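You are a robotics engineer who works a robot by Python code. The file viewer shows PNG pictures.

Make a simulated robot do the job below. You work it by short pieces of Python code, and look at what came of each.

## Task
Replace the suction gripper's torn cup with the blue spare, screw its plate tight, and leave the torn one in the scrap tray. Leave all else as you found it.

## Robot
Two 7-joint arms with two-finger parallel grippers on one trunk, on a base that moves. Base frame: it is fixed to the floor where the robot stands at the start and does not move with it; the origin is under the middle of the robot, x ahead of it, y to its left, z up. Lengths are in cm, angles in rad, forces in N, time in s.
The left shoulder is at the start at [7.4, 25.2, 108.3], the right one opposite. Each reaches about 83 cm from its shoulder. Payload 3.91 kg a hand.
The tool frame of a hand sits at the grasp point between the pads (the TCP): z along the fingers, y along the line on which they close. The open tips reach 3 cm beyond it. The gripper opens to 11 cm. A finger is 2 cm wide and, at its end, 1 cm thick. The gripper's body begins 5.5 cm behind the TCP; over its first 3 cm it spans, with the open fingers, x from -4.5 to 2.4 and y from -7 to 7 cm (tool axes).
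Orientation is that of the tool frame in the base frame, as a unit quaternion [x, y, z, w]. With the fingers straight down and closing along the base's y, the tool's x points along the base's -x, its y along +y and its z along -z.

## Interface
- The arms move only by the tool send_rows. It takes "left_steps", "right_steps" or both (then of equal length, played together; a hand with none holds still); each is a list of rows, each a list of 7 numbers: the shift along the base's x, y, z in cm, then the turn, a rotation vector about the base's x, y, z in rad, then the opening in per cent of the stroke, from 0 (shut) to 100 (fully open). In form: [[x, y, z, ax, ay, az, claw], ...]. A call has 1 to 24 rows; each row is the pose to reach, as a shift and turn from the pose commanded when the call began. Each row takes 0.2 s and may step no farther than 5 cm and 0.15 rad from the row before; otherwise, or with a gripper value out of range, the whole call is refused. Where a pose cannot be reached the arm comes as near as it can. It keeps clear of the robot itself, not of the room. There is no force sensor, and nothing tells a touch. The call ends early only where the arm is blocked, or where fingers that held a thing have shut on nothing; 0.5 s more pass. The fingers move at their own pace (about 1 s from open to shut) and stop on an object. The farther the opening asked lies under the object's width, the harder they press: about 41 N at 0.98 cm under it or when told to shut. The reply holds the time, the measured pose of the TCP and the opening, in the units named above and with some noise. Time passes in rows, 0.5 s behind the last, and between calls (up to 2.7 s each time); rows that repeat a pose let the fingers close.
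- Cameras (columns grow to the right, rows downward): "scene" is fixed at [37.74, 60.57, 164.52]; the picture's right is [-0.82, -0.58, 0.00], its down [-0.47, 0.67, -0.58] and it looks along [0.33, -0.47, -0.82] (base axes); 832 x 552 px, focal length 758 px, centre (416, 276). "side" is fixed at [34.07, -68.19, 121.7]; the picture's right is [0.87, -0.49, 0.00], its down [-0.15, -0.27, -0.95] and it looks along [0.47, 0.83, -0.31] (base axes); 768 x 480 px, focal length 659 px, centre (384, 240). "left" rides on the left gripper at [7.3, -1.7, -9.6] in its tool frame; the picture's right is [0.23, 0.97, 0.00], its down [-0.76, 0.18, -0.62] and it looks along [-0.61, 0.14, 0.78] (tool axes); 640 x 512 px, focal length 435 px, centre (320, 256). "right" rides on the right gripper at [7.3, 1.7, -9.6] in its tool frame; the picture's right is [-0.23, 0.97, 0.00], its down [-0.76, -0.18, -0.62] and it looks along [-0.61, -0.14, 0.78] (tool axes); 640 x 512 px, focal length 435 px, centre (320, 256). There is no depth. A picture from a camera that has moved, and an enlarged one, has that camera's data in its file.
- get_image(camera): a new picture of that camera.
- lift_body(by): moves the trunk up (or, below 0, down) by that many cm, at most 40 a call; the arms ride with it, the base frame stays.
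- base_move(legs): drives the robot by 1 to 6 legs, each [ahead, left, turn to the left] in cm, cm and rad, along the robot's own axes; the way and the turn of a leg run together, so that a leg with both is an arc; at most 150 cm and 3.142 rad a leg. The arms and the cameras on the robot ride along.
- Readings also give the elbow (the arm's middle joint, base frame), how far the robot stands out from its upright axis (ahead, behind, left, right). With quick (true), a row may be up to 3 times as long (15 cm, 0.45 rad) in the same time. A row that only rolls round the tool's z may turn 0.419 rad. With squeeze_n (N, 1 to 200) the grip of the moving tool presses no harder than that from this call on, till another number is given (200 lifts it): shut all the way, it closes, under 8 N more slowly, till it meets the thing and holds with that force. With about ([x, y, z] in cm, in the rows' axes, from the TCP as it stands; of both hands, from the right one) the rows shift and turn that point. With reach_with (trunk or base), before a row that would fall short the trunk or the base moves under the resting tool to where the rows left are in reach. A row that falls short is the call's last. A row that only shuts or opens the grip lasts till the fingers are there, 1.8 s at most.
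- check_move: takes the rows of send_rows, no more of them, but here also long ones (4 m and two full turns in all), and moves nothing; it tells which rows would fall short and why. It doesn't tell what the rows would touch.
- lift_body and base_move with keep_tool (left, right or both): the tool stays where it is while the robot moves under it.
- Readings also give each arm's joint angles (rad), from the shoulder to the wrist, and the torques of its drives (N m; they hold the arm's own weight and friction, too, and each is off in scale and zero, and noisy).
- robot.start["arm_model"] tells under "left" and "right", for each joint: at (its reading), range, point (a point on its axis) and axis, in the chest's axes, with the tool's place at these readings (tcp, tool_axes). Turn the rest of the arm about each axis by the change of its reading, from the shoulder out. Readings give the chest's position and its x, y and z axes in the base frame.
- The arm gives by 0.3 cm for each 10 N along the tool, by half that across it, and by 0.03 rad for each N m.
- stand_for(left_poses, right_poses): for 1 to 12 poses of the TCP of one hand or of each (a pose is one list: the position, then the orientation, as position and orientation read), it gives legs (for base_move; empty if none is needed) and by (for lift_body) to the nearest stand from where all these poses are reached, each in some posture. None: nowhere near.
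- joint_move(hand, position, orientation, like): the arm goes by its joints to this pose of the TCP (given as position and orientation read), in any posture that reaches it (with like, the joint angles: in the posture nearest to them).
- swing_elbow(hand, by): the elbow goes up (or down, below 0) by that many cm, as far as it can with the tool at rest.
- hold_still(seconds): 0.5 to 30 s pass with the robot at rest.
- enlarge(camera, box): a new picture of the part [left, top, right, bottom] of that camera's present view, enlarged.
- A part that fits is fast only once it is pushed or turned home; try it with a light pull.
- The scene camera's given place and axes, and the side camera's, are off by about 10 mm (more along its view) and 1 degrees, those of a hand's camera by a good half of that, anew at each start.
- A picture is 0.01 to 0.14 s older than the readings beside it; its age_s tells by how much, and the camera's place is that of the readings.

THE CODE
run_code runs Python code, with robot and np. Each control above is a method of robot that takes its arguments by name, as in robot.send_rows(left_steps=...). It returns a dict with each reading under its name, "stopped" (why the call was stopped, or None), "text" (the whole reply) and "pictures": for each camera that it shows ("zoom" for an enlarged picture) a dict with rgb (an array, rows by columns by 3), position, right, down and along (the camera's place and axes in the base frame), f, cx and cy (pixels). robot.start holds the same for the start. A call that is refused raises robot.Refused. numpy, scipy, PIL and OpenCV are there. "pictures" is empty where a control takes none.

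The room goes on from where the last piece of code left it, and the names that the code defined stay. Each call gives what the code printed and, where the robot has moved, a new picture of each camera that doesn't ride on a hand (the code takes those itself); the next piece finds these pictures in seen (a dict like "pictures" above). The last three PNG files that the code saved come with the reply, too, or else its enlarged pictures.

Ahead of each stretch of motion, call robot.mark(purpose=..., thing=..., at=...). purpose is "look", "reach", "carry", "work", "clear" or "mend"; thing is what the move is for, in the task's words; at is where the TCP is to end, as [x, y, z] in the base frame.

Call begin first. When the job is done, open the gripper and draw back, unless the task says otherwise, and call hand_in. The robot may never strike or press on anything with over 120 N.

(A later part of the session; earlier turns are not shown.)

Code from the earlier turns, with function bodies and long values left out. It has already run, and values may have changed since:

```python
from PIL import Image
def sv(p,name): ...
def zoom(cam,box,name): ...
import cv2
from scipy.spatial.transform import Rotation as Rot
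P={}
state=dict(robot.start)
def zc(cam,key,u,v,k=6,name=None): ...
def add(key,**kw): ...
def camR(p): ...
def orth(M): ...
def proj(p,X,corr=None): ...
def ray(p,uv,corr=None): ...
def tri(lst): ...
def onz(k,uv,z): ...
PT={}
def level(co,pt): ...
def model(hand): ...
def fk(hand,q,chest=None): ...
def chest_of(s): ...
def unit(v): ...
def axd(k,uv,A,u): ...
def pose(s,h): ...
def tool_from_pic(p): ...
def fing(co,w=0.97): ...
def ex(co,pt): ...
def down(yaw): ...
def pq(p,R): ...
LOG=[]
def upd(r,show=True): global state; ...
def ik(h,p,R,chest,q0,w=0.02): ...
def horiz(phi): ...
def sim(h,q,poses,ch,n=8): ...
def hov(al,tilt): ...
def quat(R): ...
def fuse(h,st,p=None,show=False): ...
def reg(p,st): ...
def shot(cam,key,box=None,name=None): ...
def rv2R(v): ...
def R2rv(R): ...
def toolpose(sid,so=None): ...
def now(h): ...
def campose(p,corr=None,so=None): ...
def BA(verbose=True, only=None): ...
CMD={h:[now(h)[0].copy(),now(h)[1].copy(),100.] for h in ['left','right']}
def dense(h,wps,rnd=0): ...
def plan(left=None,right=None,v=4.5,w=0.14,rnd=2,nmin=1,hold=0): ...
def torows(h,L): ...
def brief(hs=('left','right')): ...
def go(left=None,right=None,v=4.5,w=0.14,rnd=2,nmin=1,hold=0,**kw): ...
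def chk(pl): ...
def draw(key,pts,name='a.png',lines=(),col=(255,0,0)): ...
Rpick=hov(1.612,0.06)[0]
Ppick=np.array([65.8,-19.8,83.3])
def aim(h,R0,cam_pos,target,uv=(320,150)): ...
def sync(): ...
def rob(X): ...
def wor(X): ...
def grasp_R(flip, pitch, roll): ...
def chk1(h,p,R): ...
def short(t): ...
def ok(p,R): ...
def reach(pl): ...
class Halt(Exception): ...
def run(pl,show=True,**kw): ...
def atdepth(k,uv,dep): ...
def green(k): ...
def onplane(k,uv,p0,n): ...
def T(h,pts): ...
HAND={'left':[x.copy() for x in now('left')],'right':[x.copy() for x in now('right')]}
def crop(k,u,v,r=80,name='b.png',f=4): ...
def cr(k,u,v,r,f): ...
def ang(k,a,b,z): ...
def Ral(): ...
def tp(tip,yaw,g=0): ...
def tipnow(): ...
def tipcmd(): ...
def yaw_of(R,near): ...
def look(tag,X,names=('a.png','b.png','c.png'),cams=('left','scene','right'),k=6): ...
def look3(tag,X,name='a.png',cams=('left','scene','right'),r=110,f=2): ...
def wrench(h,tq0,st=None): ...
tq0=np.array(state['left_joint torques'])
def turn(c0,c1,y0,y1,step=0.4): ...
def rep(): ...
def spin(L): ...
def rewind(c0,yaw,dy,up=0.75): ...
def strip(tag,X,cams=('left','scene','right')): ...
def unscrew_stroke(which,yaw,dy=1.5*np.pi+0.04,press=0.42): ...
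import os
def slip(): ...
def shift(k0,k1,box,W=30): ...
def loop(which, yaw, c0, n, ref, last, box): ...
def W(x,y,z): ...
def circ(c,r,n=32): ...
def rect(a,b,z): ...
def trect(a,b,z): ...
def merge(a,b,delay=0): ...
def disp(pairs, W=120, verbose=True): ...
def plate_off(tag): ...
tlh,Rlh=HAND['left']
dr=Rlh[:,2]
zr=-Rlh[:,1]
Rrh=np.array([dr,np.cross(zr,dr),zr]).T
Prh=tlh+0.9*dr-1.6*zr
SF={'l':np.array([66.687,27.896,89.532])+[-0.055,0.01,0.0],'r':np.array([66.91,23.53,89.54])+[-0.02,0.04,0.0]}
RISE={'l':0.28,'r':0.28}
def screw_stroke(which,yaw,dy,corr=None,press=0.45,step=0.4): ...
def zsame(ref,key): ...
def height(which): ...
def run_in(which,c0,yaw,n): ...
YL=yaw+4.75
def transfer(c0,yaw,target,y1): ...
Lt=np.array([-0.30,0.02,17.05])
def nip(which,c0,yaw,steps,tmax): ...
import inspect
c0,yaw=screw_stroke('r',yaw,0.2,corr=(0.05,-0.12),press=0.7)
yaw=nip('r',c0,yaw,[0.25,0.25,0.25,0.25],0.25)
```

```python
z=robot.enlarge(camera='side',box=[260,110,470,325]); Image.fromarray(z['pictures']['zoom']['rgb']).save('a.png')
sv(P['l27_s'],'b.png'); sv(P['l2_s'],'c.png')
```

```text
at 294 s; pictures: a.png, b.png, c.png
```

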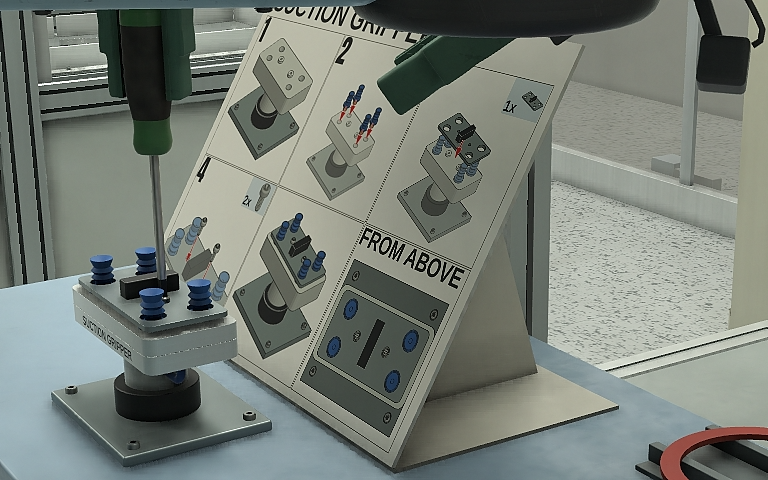

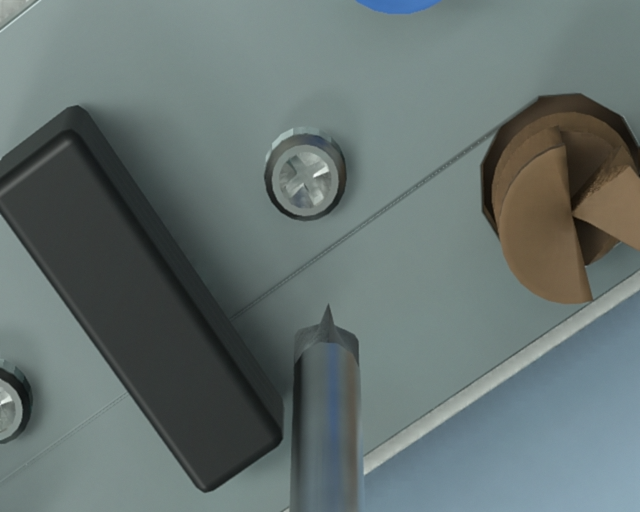

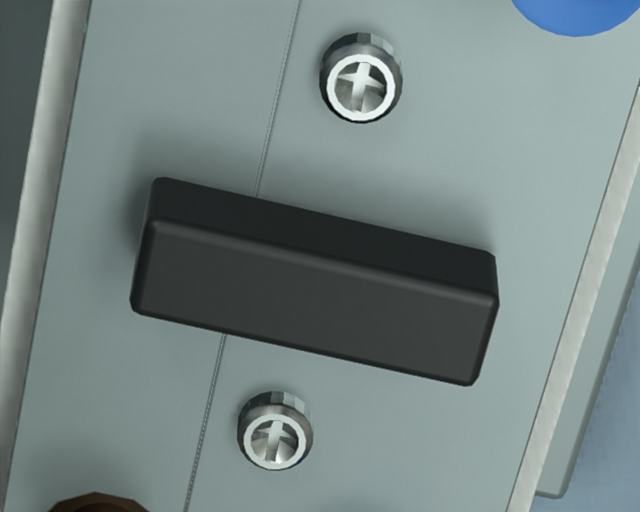

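```python
X=PT['Sr']; g=(proj('s28',X+[0,0,1])-proj('s28',X))[1]
for k in ['s29','s30','s31','s32','s33','s34','s35']:
    p_=P[k]; 
    s_=shift('s28',k,(394,295,440,309),30)
    # the left camera's yaw for the same shot
    lp=P['l'+k[1:]+'f']; a_=np.array(lp['right']); 
    print(k,round(p_['cx']-P['s28']['cx'],2),round(p_['cy']-P['s28']['cy'],2),s_,round(s_[1]/g,4),'cam yaw',round(np.arctan2(a_[1],a_[0]),2),np.round(lp['position'],1))
W_=[]
for k in ['s28','s29','s30','s31','s32','s33','s34','s35','sh']:
    u_,v_=proj('s28',X); im=P[k]['rgb'][int(v_)-45:int(v_)+45,int(u_)-40:int(u_)+40]; W_.append(cv2.resize(im,None,fx=4,fy=4,interpolation=cv2.INTER_CUBIC))
Image.fromarray(np.vstack([np.hstack(W_[i:i+3]) for i in (0,3,6)])).save('a.png')
```

```text
s29 0.0 0.0 (0.04, 0.06, 0.98) -0.0021 cam yaw -1.52 [ 74.2  23.9 116.4]
s30 0.0 0.0 (0.13, 0.02, 0.89) -0.0007 cam yaw -0.92 [ 72.7  27.9 116. ]
s31 0.0 0.0 (-0.28, -1.66, 0.86) 0.0578 cam yaw -3.02 [ 67.7  16.3 116.1]
s32 0.0 0.0 (-0.39, -1.71, 0.89) 0.0595 cam yaw -1.49 [ 74.2  24.3 116.7]
s33 129.5 -165.5 (0.38, -5.73, 0.79) 0.1995 cam yaw -2.97 [ 67.8  20.5 116.4]
s34 129.5 -165.5 (0.32, -6.94, 0.81) 0.2416 cam yaw -1.43 [ 74.   29.  116.9]
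s35 0.9 37.8 (1.0, 30.0, 0.8) -1.0444 cam yaw -3.05 [ 67.5  16.2 118.9]
at 294 s; pictures: a.png
```

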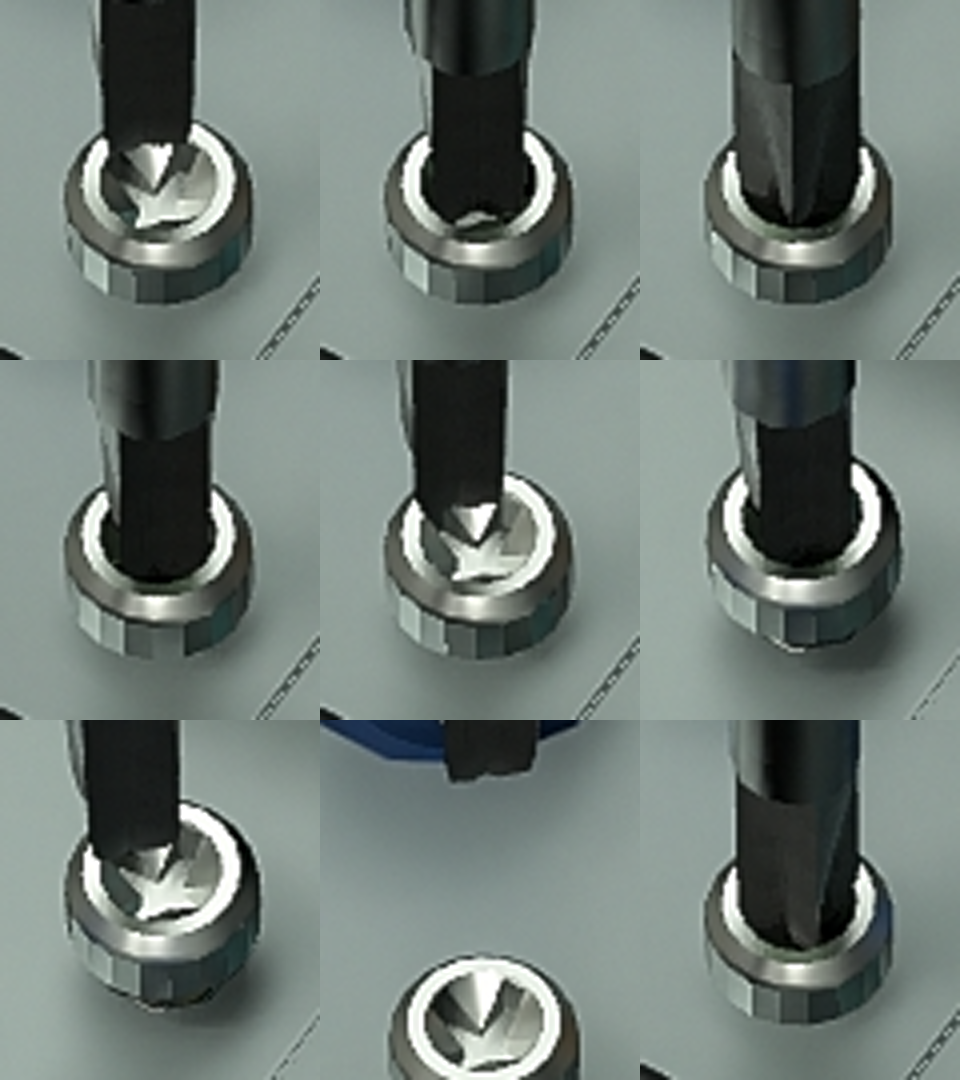

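```python
def nip(which,c0,yaw,steps,tmax,dz=0.0):
    rows=[]; last=None
    for dy in steps:
        c1=c0-[0,0,dz]; dz=0.0
        run({'left':turn(c0,c1,yaw,yaw-dy,0.149)},show=False); yaw-=dy; c0=c1
        t,R=now('left'); F,Tq=wrench('left',tq0)
        print('j7',state['left_joint angles'][6],'F',F,'T',Tq,'lag',(1000*R2rv(R@CMD['left'][1].T)).round(1),(tipnow()-tipcmd()).round(2),'w',state['left_gripper_width'],height(which)[0],slip())
        rows.append(strip('83',PT['S'+which]+[0,0,0.3],('left','scene','side')))
        if abs(Tq)>tmax or (last is not None and abs(last)>0.2 and abs(Tq)<abs(last)-0.1): break
        last=Tq
    os.remove('t.png'); rows=rows[-4:]; Image.fromarray(np.vstack(rows)).resize((990,330*len(rows))).save('a.png'); sv(P['lchk'],'b.png')
    return c0,yaw
c0,yaw=nip('r',c0,yaw,[0.28,0.28],0.5,dz=0.3)
print(c0,yaw)
```

```text
j7 -1.187 F -19.5 T -0.41 lag [ 1.8  2.2 11.7] [ 0.03 -0.01  0.72] w 2.88 -0.005 ((-0.97, 2.93, 0.95), (0.41, 2.58, 0.98))
j7 -1.454 F -18.3 T -0.57 lag [ 5.6 -2.6 18.2] [0.06 0.03 0.76] w 2.88 -0.004 ((-0.77, 3.29, 0.88), (-0.34, 2.57, 0.99))
[66.91  23.539 88.537] -2.9338224080827224
at 296 s; pictures: scene, side, a.png, b.png
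```

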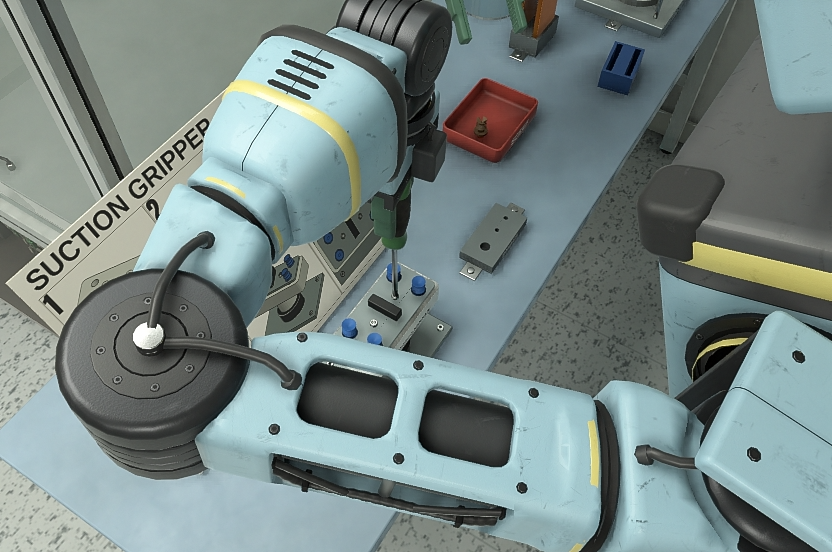

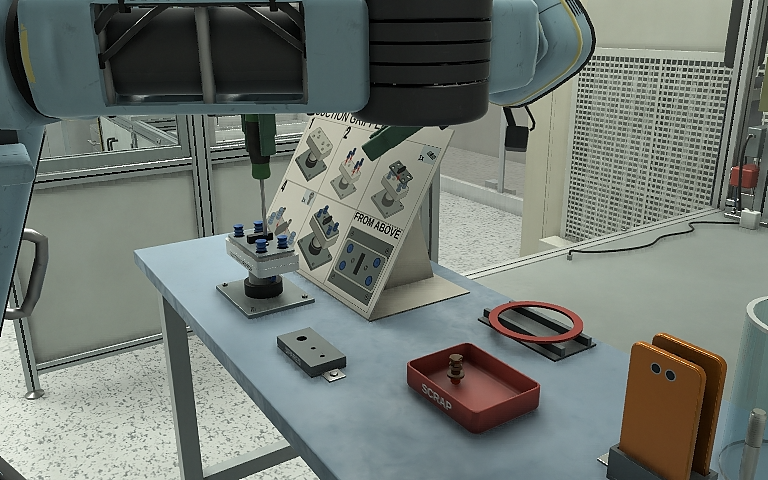

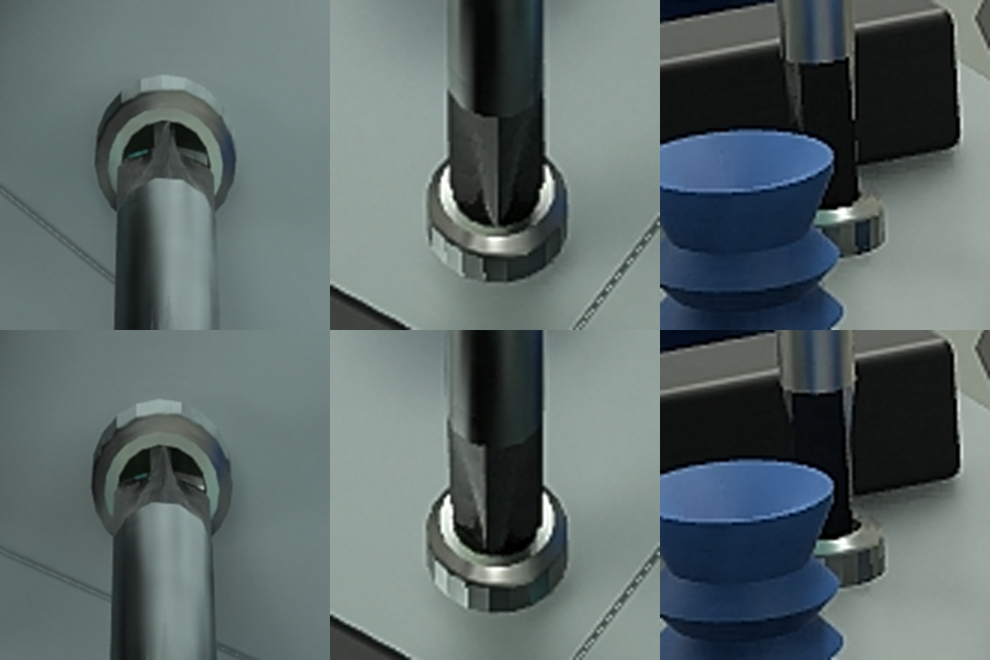

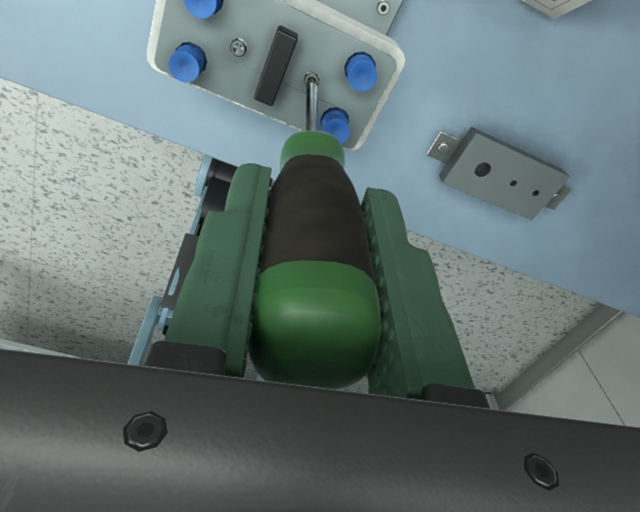

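```python
tgt=SF['l']+[-0.04,0.03,0.42]
robot.mark(purpose='reach',thing='left screw of the plate',at=list(np.round(tp(tgt,YL)[0],1)))
def transfer(c0,yaw,target,y1):
    cu=np.array([c0[0],c0[1],91.7]); tu=np.array([target[0],target[1],91.5]); ym=y1-1.2
    L=[tp(c0+[0,0,0.5],yaw+0.05),tp(c0+[0,0,1.3],yaw+0.06),tp(cu,yaw+0.2)]+turn(cu,tu,yaw+0.2,ym)+turn(tu,target,ym,y1)
    run({'left':L},quick=True); return y1
yaw=transfer(c0,yaw,tgt,YL); c0=tgt.copy(); S=SF['l']; rep()
print(height('l'),height('r'),slip())
rows=[strip('84',PT['Sl']+[0,0,0.3],('left','scene','side')),strip('85',PT['Sr']+[0,0,0.1],('left','scene','side'))]
os.remove('t.png'); Image.fromarray(np.vstack(rows)).resize((1200,800)).save('a.png')
```

```text
left t=299.1 [ 66.54  27.87 106.97] err [-0.05 -0.02 -0.03] [-1.1  3.3 -3.8] w 2.87 q [ 2.39  0.65 -1.92  2.08  1.88 -1.34  2.85] tq [17.33, -0.43, 8.45, -2.42, 0.08, -0.02, -0.03]
tip-S [-0.14 -0.01  0.39] lag [-0.1  -0.04 -0.03] F,T (-2.8, 0.0)
(np.float64(0.072), (0.17, -2.01, 0.94)) (np.float64(-0.006), (-0.16, 0.17, 0.77)) ((-1.3, 2.86, 0.93), (0.42, 2.62, 0.96))
at 299 s; pictures: scene, side, a.png
```

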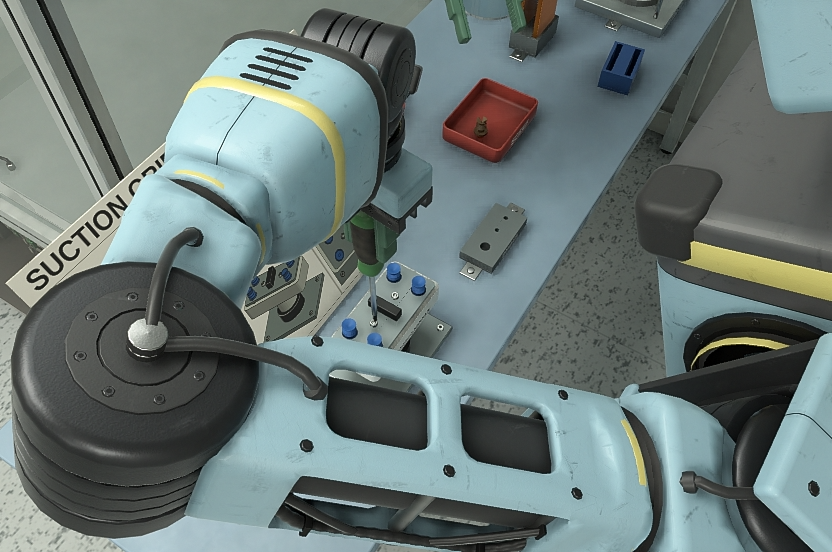

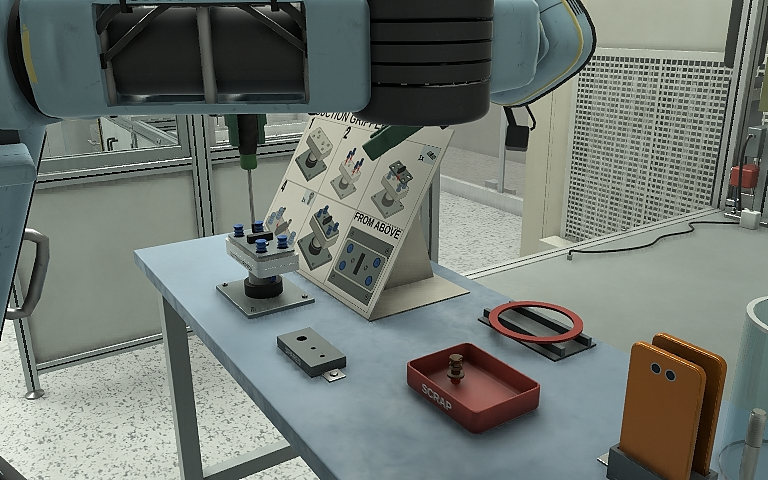

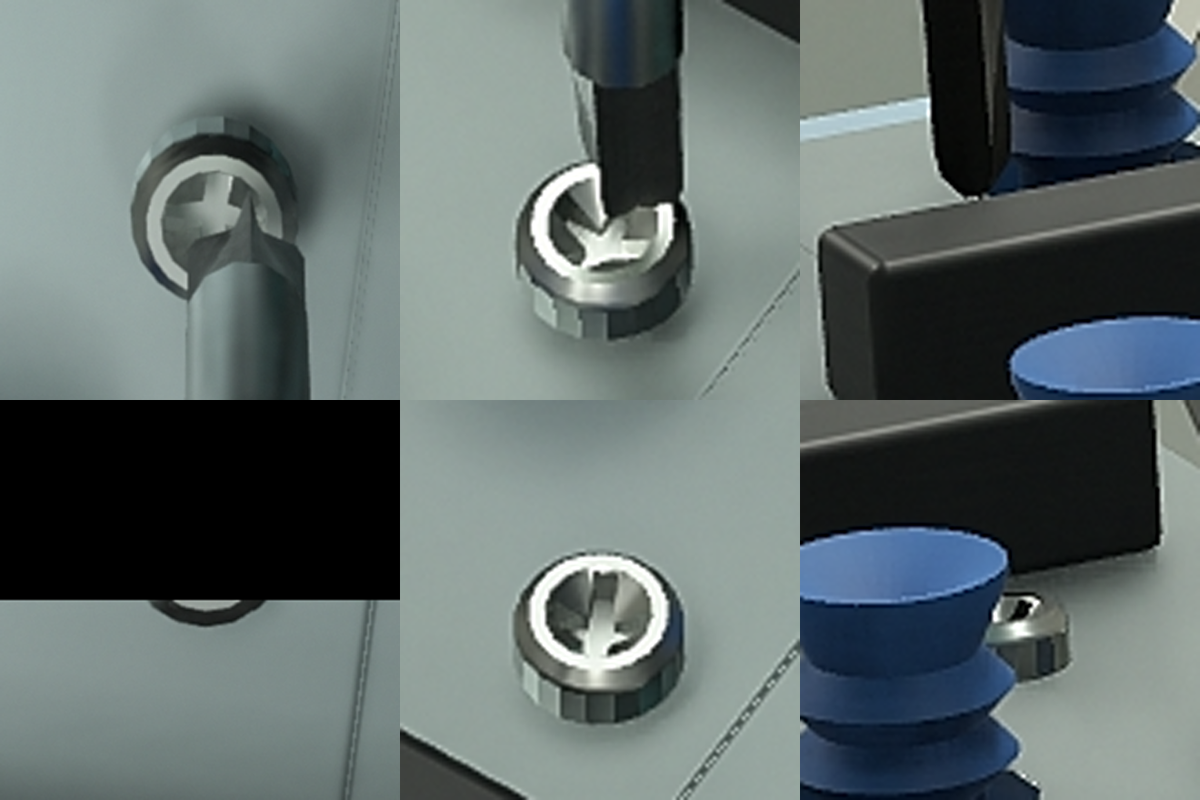

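```python
robot.mark(purpose='work',thing='left screw of the plate',at=list(np.round(tp(SF['l'],yaw)[0],1)))
RISE['l']=0.07
c0,yaw=screw_stroke('l',yaw,5.7,corr=(0.11,0.0),press=0.65); rep()
print(height('l'),slip())
rows=[strip('86',PT['Sl']+[0,0,0.3],('left','scene','side'))]
os.remove('t.png'); Image.fromarray(np.vstack(rows)).resize((1200,400)).save('a.png'); print(c0,yaw)
```

```text
left t=303.1 [ 66.72  27.81 106.32] err [-0.01 -0.08  0.39] [ 0.1  2.5 -0.6] w 2.87 q [ 2.07  0.69 -1.57  2.08  1.72 -1.59 -2.78] tq [13.32, 0.2, 5.22, -1.26, -0.47, 0.09, -0.11]
tip-S [ 0.02 -0.05 -0.26] lag [-0.05 -0.08  0.39] F,T (-14.0, -0.08)
(np.float64(-0.0), (-0.06, 0.0, 0.96)) ((-1.17, 2.76, 0.97), (0.62, 2.72, 0.93))
[66.702 27.936 88.879] -4.1630797593425815
at 303 s; pictures: scene, side, a.png
```

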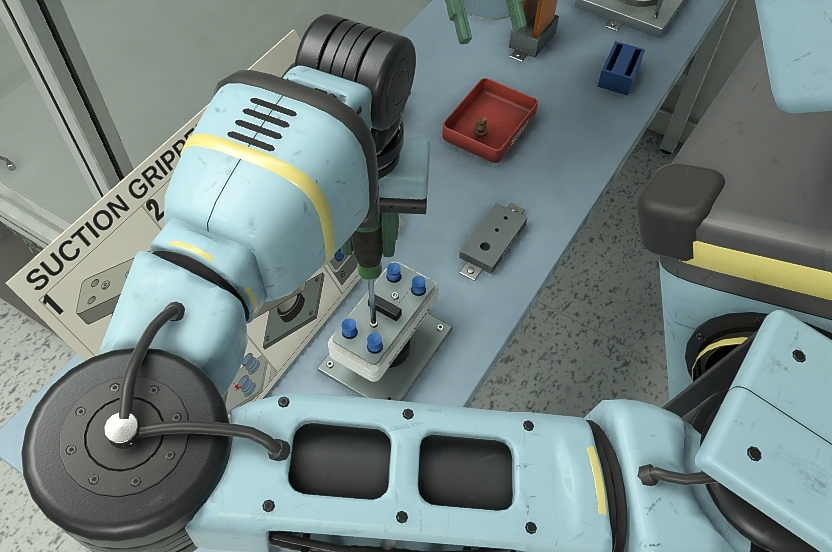

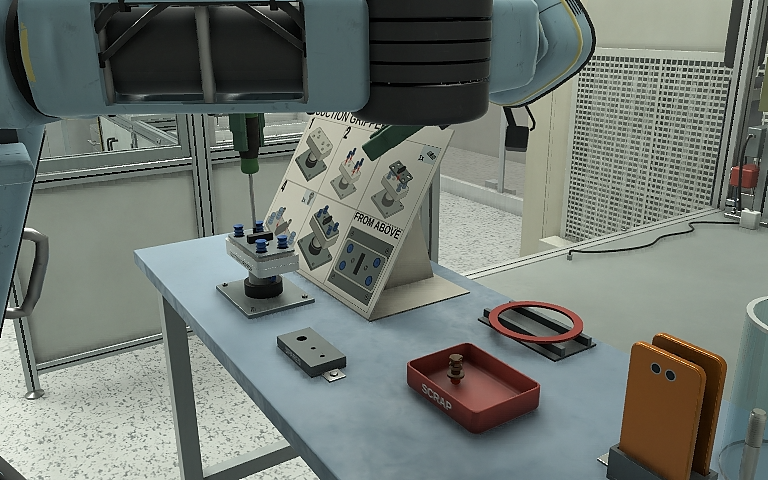

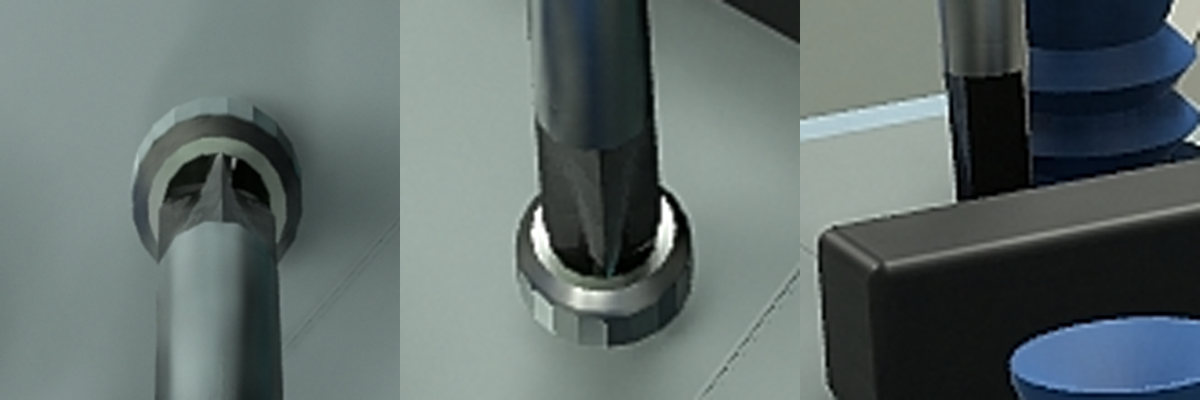

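```python
RISE['l']=0.0
yaw=rewind(c0,yaw,np.pi+0.04,1.1); rep()
off=(S-tipnow())[:2]
assert np.abs(off).max()<0.25
c0,yaw=screw_stroke('l',yaw,0.75,corr=np.clip(0.5*off,-0.08,0.08),press=1.0); rep()
if abs(wrench('left',tq0)[1])<0.5:
    c0,yaw=nip('l',c0,yaw,[0.29,0.29,0.29,0.25,0.2],0.5)
print(c0,yaw)
```

```text
left t=305.6 [ 66.78  27.9  106.98] err [ 0.11 -0.08 -0.06] [-1.9  1.  -4.4] w 2.87 q [ 2.25  0.67 -1.75  2.06  1.82 -1.48  0.36] tq [17.44, -1.39, 8.48, -2.11, -0.04, -0.09, -0.02]
tip-S [ 0.16 -0.08  0.39] lag [ 0.09 -0.11 -0.06] F,T (-3.0, 0.01)
left t=307.3 [ 66.7   27.93 106.39] err [ 0.07 -0.1   0.81] [4.8 1.1 3.4] w 2.87 q [ 2.2   0.66 -1.72  2.07  1.78 -1.51 -0.36] tq [9.62, -1.1, 2.64, -0.55, -0.02, 0.66, -0.12]
tip-S [ 0.04  0.05 -0.2 ] lag [ 0.05 -0.02  0.81] F,T (-23.8, -0.09)
j7 -0.641 F -21.1 T -0.17 lag [ 3.7 -1.4  4.4] [0.04 0.04 0.78] w 2.87 -0.003 ((-0.94, 3.77, 0.83), (1.38, 2.87, 0.94))
j7 -0.92 F -20.4 T -0.29 lag [ 5.7 -2.2 13.9] [0.07 0.01 0.75] w 2.89 -0.002 ((-1.46, 3.62, 0.86), (1.3, 2.83, 0.95))
j7 -1.203 F -20.8 T -0.43 lag [ 4.1 -3.3 15. ] [-0.   -0.06  0.78] w 2.89 -0.004 ((-0.84, 3.87, 0.9), (0.51, 2.87, 0.98))
j7 -1.449 F -19.6 T -0.58 lag [ 2.5 -1.3 22.3] [ 0.07 -0.07  0.8 ] w 2.89 -0.004 ((-0.79, 6.44, 0.85), (-0.0, 2.83, 0.99))
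[66.622 27.977 88.522] -2.8514871057527884
at 310 s; pictures: scene, side, a.png, b.png
```

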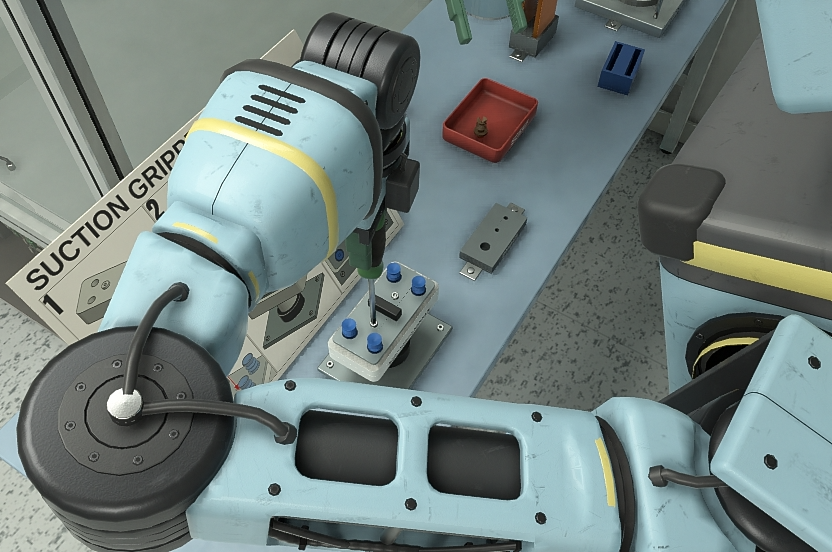

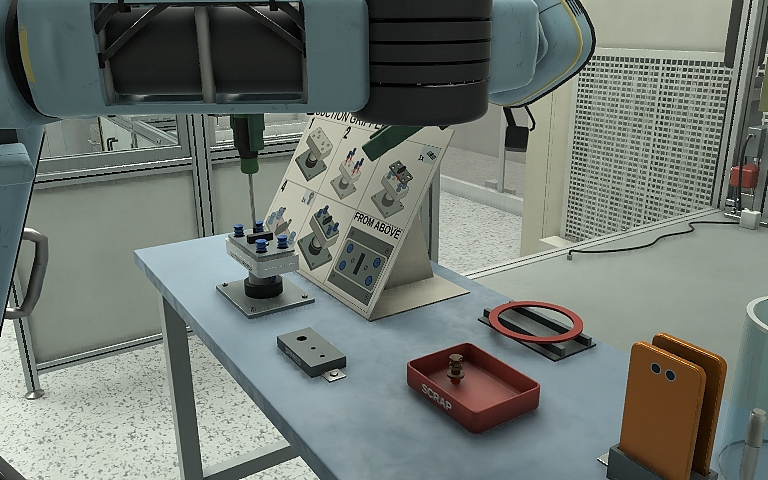

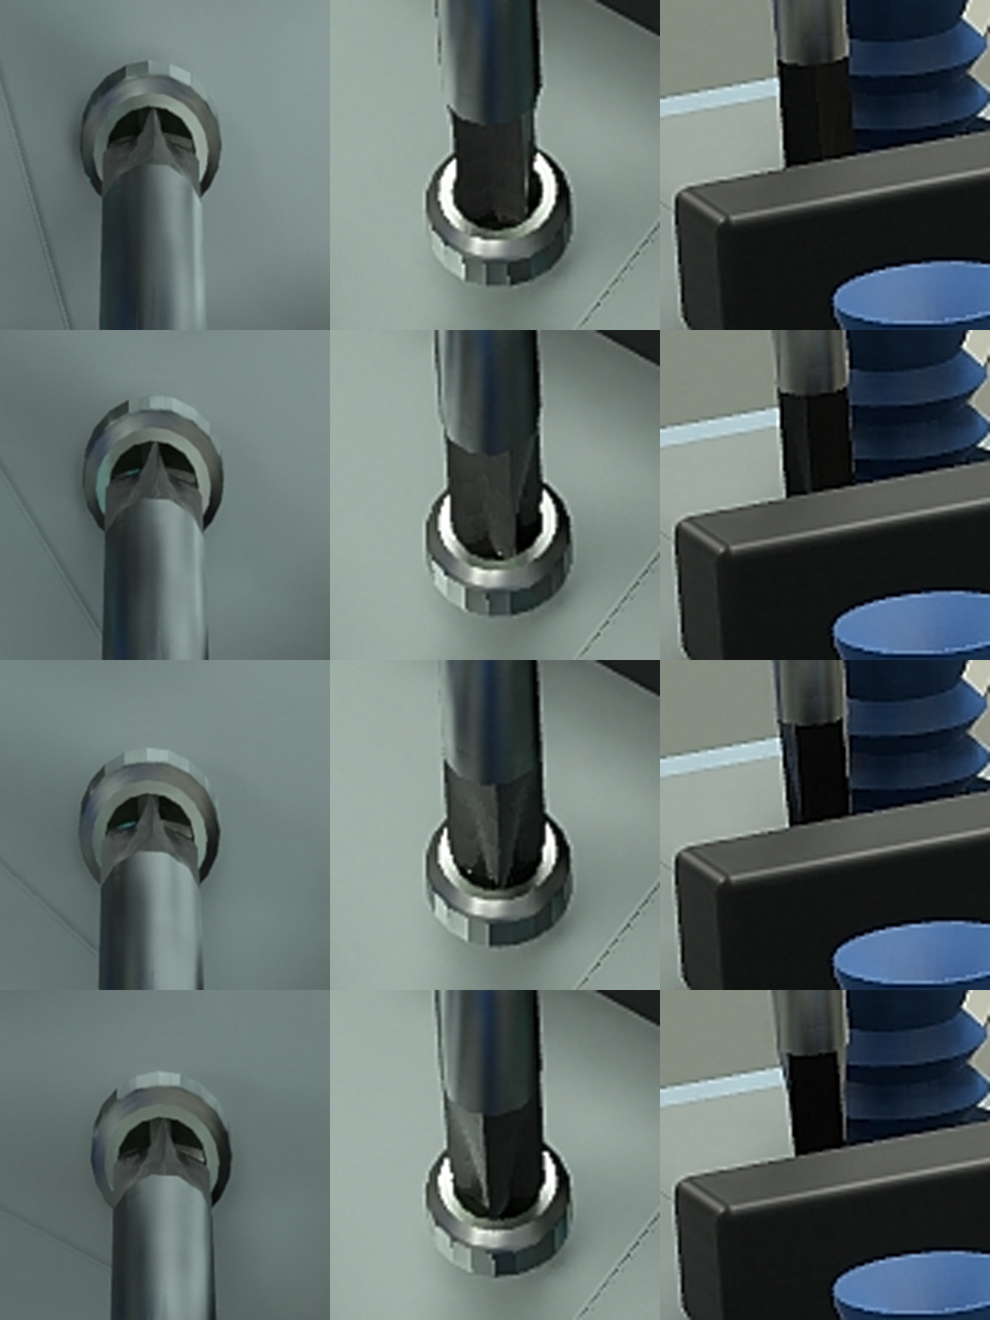

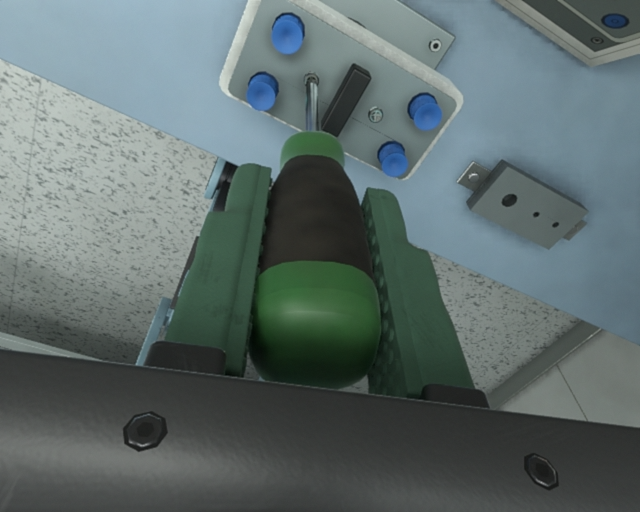

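```python
print('tlh',tlh,'\n',Rlh.round(3)); print('Prh',Prh,'\n',Rrh.round(3),'zr',zr,'dr',dr)
print('right now',now('right')[0],R2rv(now('right')[1]@Rrh.T),CMD['right'][2])
print('HAND',HAND['left'][0],HAND['right'][0] if 'right' in HAND else None)
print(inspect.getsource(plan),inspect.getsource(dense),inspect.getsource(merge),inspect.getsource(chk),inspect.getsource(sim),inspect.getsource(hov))
L0=[tp(c0+[0,0,0.6],yaw+0.05),tp(c0+[0,0,1.5],yaw+0.06),tp(c0+[0,0,3.6],yaw+0.1)]
print(Rpick.round(3),Ppick)
```

```text
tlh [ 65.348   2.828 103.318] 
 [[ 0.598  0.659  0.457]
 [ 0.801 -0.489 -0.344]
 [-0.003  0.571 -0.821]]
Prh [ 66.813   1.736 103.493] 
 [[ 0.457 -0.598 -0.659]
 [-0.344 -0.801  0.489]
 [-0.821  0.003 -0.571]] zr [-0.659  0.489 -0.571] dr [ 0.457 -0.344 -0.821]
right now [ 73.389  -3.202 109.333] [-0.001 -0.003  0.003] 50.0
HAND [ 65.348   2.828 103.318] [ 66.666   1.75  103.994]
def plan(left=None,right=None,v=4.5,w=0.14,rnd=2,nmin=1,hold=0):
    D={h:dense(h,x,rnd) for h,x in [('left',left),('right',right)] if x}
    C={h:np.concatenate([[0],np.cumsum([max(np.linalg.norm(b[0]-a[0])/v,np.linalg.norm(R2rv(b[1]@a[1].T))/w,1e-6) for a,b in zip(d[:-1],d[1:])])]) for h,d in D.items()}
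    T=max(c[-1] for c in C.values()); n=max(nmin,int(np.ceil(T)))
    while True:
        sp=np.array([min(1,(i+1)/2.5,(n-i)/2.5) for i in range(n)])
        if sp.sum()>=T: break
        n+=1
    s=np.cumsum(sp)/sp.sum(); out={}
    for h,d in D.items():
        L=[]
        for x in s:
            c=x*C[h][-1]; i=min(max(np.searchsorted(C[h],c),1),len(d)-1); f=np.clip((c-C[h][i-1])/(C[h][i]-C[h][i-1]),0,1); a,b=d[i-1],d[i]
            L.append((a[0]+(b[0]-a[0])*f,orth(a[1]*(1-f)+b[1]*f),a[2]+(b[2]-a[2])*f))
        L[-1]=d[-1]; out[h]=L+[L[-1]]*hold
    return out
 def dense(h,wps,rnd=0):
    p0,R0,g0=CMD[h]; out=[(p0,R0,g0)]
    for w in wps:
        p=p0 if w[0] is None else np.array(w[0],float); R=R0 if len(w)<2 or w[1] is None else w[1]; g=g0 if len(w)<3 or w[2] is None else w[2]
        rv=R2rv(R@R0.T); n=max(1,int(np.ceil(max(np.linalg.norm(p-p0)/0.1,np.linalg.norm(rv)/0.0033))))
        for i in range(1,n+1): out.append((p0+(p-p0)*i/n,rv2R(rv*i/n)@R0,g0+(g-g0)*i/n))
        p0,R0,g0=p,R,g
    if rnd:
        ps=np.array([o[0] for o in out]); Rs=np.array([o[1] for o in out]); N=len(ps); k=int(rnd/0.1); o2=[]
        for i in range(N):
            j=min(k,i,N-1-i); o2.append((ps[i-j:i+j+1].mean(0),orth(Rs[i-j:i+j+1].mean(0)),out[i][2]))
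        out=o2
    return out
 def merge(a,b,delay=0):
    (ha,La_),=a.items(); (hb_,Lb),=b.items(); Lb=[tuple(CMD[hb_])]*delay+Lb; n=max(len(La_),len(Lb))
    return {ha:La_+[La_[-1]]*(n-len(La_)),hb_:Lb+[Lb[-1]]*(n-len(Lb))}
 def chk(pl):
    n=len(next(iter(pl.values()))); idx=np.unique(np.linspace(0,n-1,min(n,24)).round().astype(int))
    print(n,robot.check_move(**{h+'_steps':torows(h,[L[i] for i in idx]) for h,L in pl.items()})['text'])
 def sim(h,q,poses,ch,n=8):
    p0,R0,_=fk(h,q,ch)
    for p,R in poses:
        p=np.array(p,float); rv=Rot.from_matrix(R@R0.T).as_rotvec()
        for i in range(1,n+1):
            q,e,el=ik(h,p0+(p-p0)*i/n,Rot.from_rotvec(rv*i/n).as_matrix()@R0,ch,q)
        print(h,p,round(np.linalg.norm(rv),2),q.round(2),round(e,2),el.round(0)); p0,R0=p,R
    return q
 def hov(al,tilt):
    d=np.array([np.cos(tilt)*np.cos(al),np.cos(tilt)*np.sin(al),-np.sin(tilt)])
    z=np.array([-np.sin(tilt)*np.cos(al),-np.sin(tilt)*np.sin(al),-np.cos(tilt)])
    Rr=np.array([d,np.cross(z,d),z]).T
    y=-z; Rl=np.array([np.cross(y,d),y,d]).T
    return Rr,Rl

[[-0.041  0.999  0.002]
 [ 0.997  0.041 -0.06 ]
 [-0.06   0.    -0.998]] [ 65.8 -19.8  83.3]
at 310 s; pictures: none, as the robot has not moved
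```

```python
sav=[x.copy() if hasattr(x,'copy') else x for x in CMD['left']]
L0=[tp(c0+[0,0,0.7],yaw+0.05),tp(c0+[0,0,1.8],yaw+0.06)]
CMD['left']=list(L0[-1])
pa,Ra,_=tp(np.array([66.6,27.6,93.3]),yaw+0.1)
Rm=rv2R(0.4*R2rv(Rlh@Ra.T))@Ra
plL=plan(left=[(pa,Ra,0),((66.1,17.5,109.3),Rm,0),(tlh,Rlh,0)],v=3.5,w=0.11,rnd=2)
CMD['left']=sav
plL={'left':L0+plL['left']}
for p_,R_,g in plL['left']: print(p_.round(1),(p_+R_@Lt).round(1))
chk(plL)
sim('left',np.array(state['left_joint angles']),[(x[0],x[1]) for x in plL['left'][2::3]]+[(tlh,Rlh)],chest_of(state));
```

```text
[ 66.7  28.  106.3] [66.6 28.  89.2]
[ 66.7  28.  107.4] [66.6 28.  90.3]
[ 66.7  27.8 108.7] [66.6 27.8 91.7]
[ 66.6  25.9 110.2] [66.9 25.3 93.1]
[ 66.4  22.6 109.8] [67.7 20.9 92.9]
[ 66.2  19.2 109.5] [68.4 16.6 92.8]
[ 66.   16.  108.7] [69.3 12.4 92.3]
[ 65.9  12.8 107.4] [70.1  8.5 91.5]
[ 65.7   9.7 106.1] [71.   4.7 90.7]
[ 65.5   6.6 104.8] [71.9  1.  90. ]
[ 65.4   4.1 103.8] [72.6 -1.9 89.6]
[ 65.3   2.8 103.3] [73.  -3.3 89.3]
12 every row is in reach
left [ 66.659  27.825 108.716] 0.06 [ 2.25  0.67 -1.71  2.07  1.82 -1.52 -1.41] 0.0 [ 57.  57. 129.]
left [ 66.193  19.22  109.475] 0.28 [ 2.19  0.52 -1.6   2.09  1.69 -1.4  -1.01] 0.0 [ 60.  53. 128.]
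left [ 65.7     9.705 106.122] 0.31 [ 2.08  0.3  -1.61  2.1   1.31 -1.3  -0.52] 0.0 [ 63.  46. 125.]
left [ 65.348   2.828 103.318] 0.23 [ 1.99  0.1  -1.66  2.03  1.   -1.32 -0.18] 0.0 [ 64.  39. 122.]
left [ 65.348   2.828 103.318] 0.0 [ 1.99  0.1  -1.66  2.03  1.   -1.32 -0.18] 0.0 [ 64.  39. 122.]
at 310 s; pictures: scene, side
```

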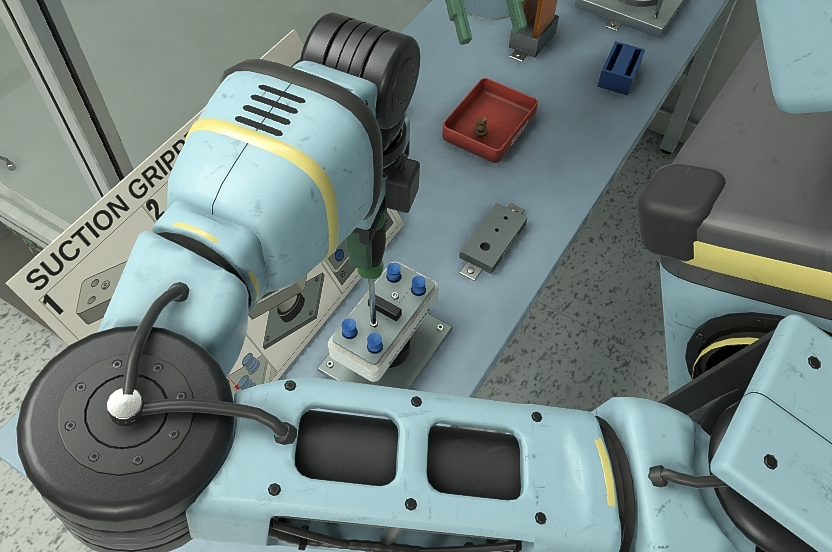

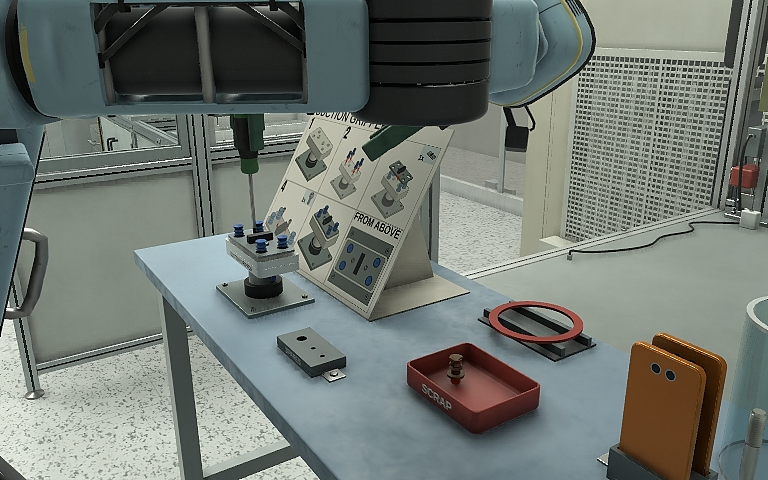

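```python
robot.mark(purpose='carry',thing='screwdriver',at=list(np.round(tlh,1)))
run(plL)
shot('right','r90'); shot('left','l90')
tl,RL=now('left'); tr,RR=now('right')
print('left TCP in right tool',RR.T@(tl-tr), 'slip',slip())
ax=[tl+RL@np.array([-0.07-0.23*z/17,0,z]) for z in (-3,0,0.9,5,10,17.05)]
im=P['r90']['rgb'].copy()
for X in ax:
    u_,v_=proj('r90',X); cv2.circle(im,(int(round(u_)),int(round(v_))),2,(255,0,0),-1)
Image.fromarray(im).resize((1280,1024)).save('a.png'); sv(P['l90'],'b.png')
print(height('l'),height('r'))
z=robot.enlarge(camera='scene',box=[300,245,470,400]); Image.fromarray(z['pictures']['zoom']['rgb']).save('c.png')
```

```text
left t=313.1 [ 65.57   2.94 103.38] err [0.22 0.11 0.06] [-2.8  2.1  1.4] w 2.87 q [ 2.06  0.09 -1.71  2.03  1.03 -1.25 -0.14] tq [17.98, 1.28, 9.08, -1.33, -0.52, 0.18, -0.06]
left TCP in right tool [-0.783 -0.2   11.642] slip ((-4.71, 22.08, 0.72), (3.5, 2.64, 0.88))
(np.float64(0.405), (11.18, -11.28, 0.56)) (np.float64(0.696), (20.0, -20.0, 0.03))
at 313 s; pictures: scene, side, a.png, b.png, c.png
```

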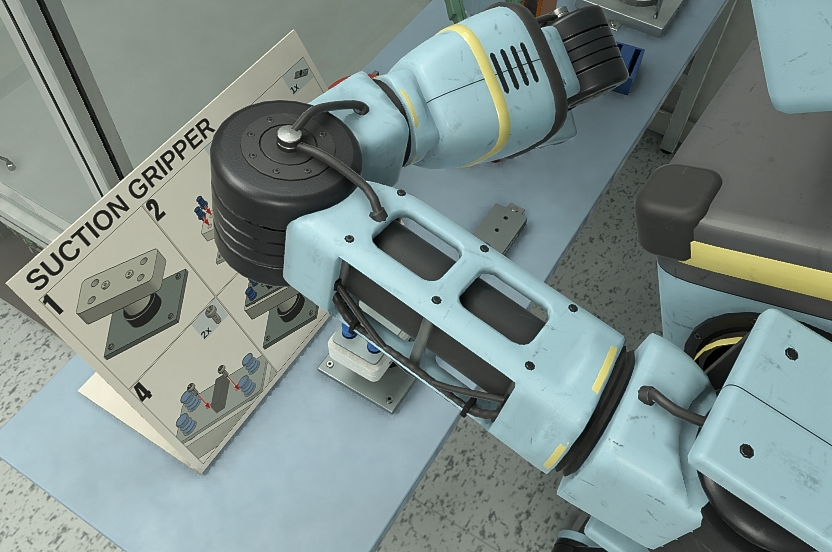

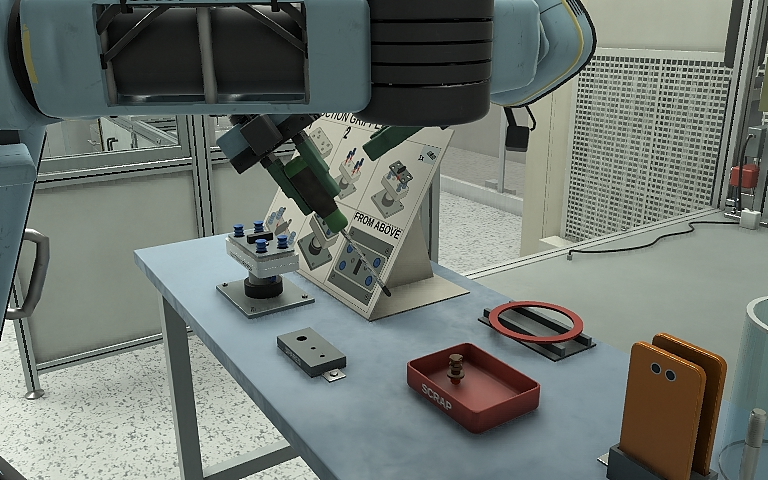

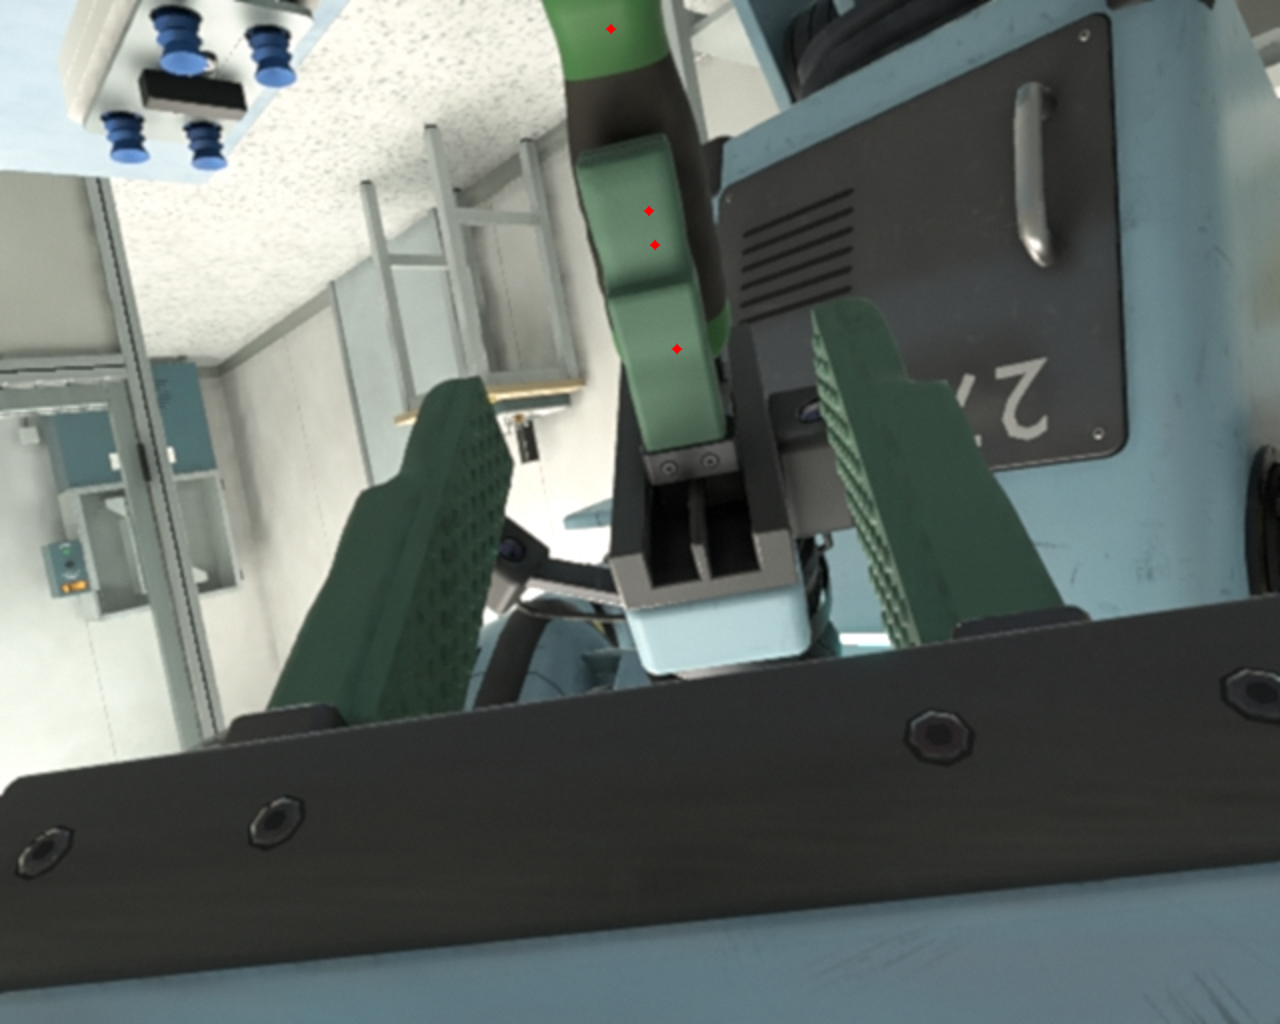

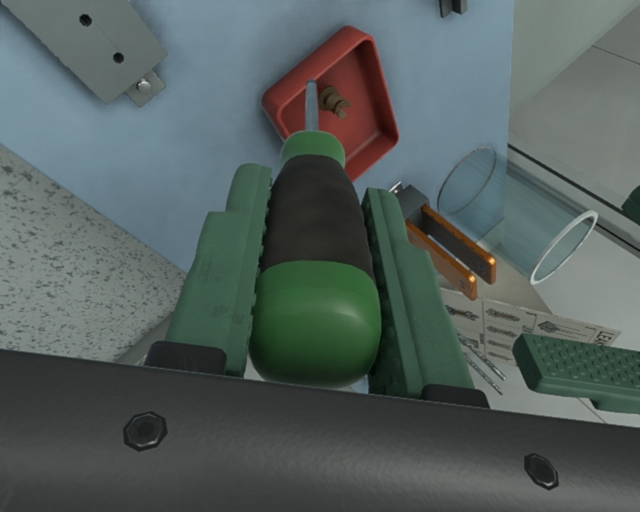

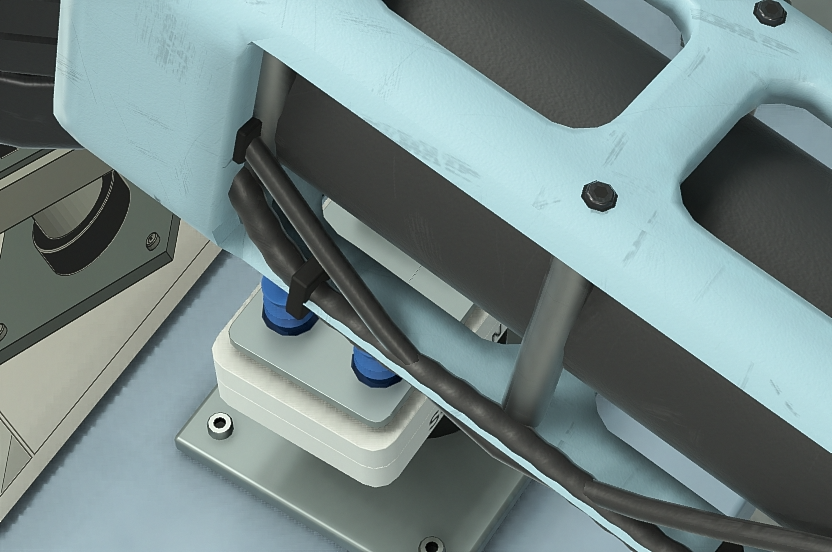

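```python
Pg=Prh+Rrh@np.array([0.08,-0.13,0.03])
robot.mark(purpose='reach',thing='screwdriver',at=list(np.round(Pg,1)))
go(right=[(Pg,Rrh,42)],v=3.0)
shot('right','r91'); shot('left','l91')
tl,RL=now('left'); tr,RR=now('right'); print('left TCP in right tool',RR.T@(tl-tr))
sv(P['r91'],'a.png'); sv(P['l91'],'b.png')
```

```text
right t=314.4 [ 66.97   1.83 103.59] err [0.06 0.01 0.18] [-4.3 -2.  -3.4] w 4.64 q [ 1.82  0.7  -1.59  1.63 -0.69  1.51  1.53] tq [15.99, -0.54, 6.18, 1.04, 0.67, 0.09, 0.24]
left TCP in right tool [-0.801 -0.033  1.573]
at 314 s; pictures: scene, side, a.png, b.png
```

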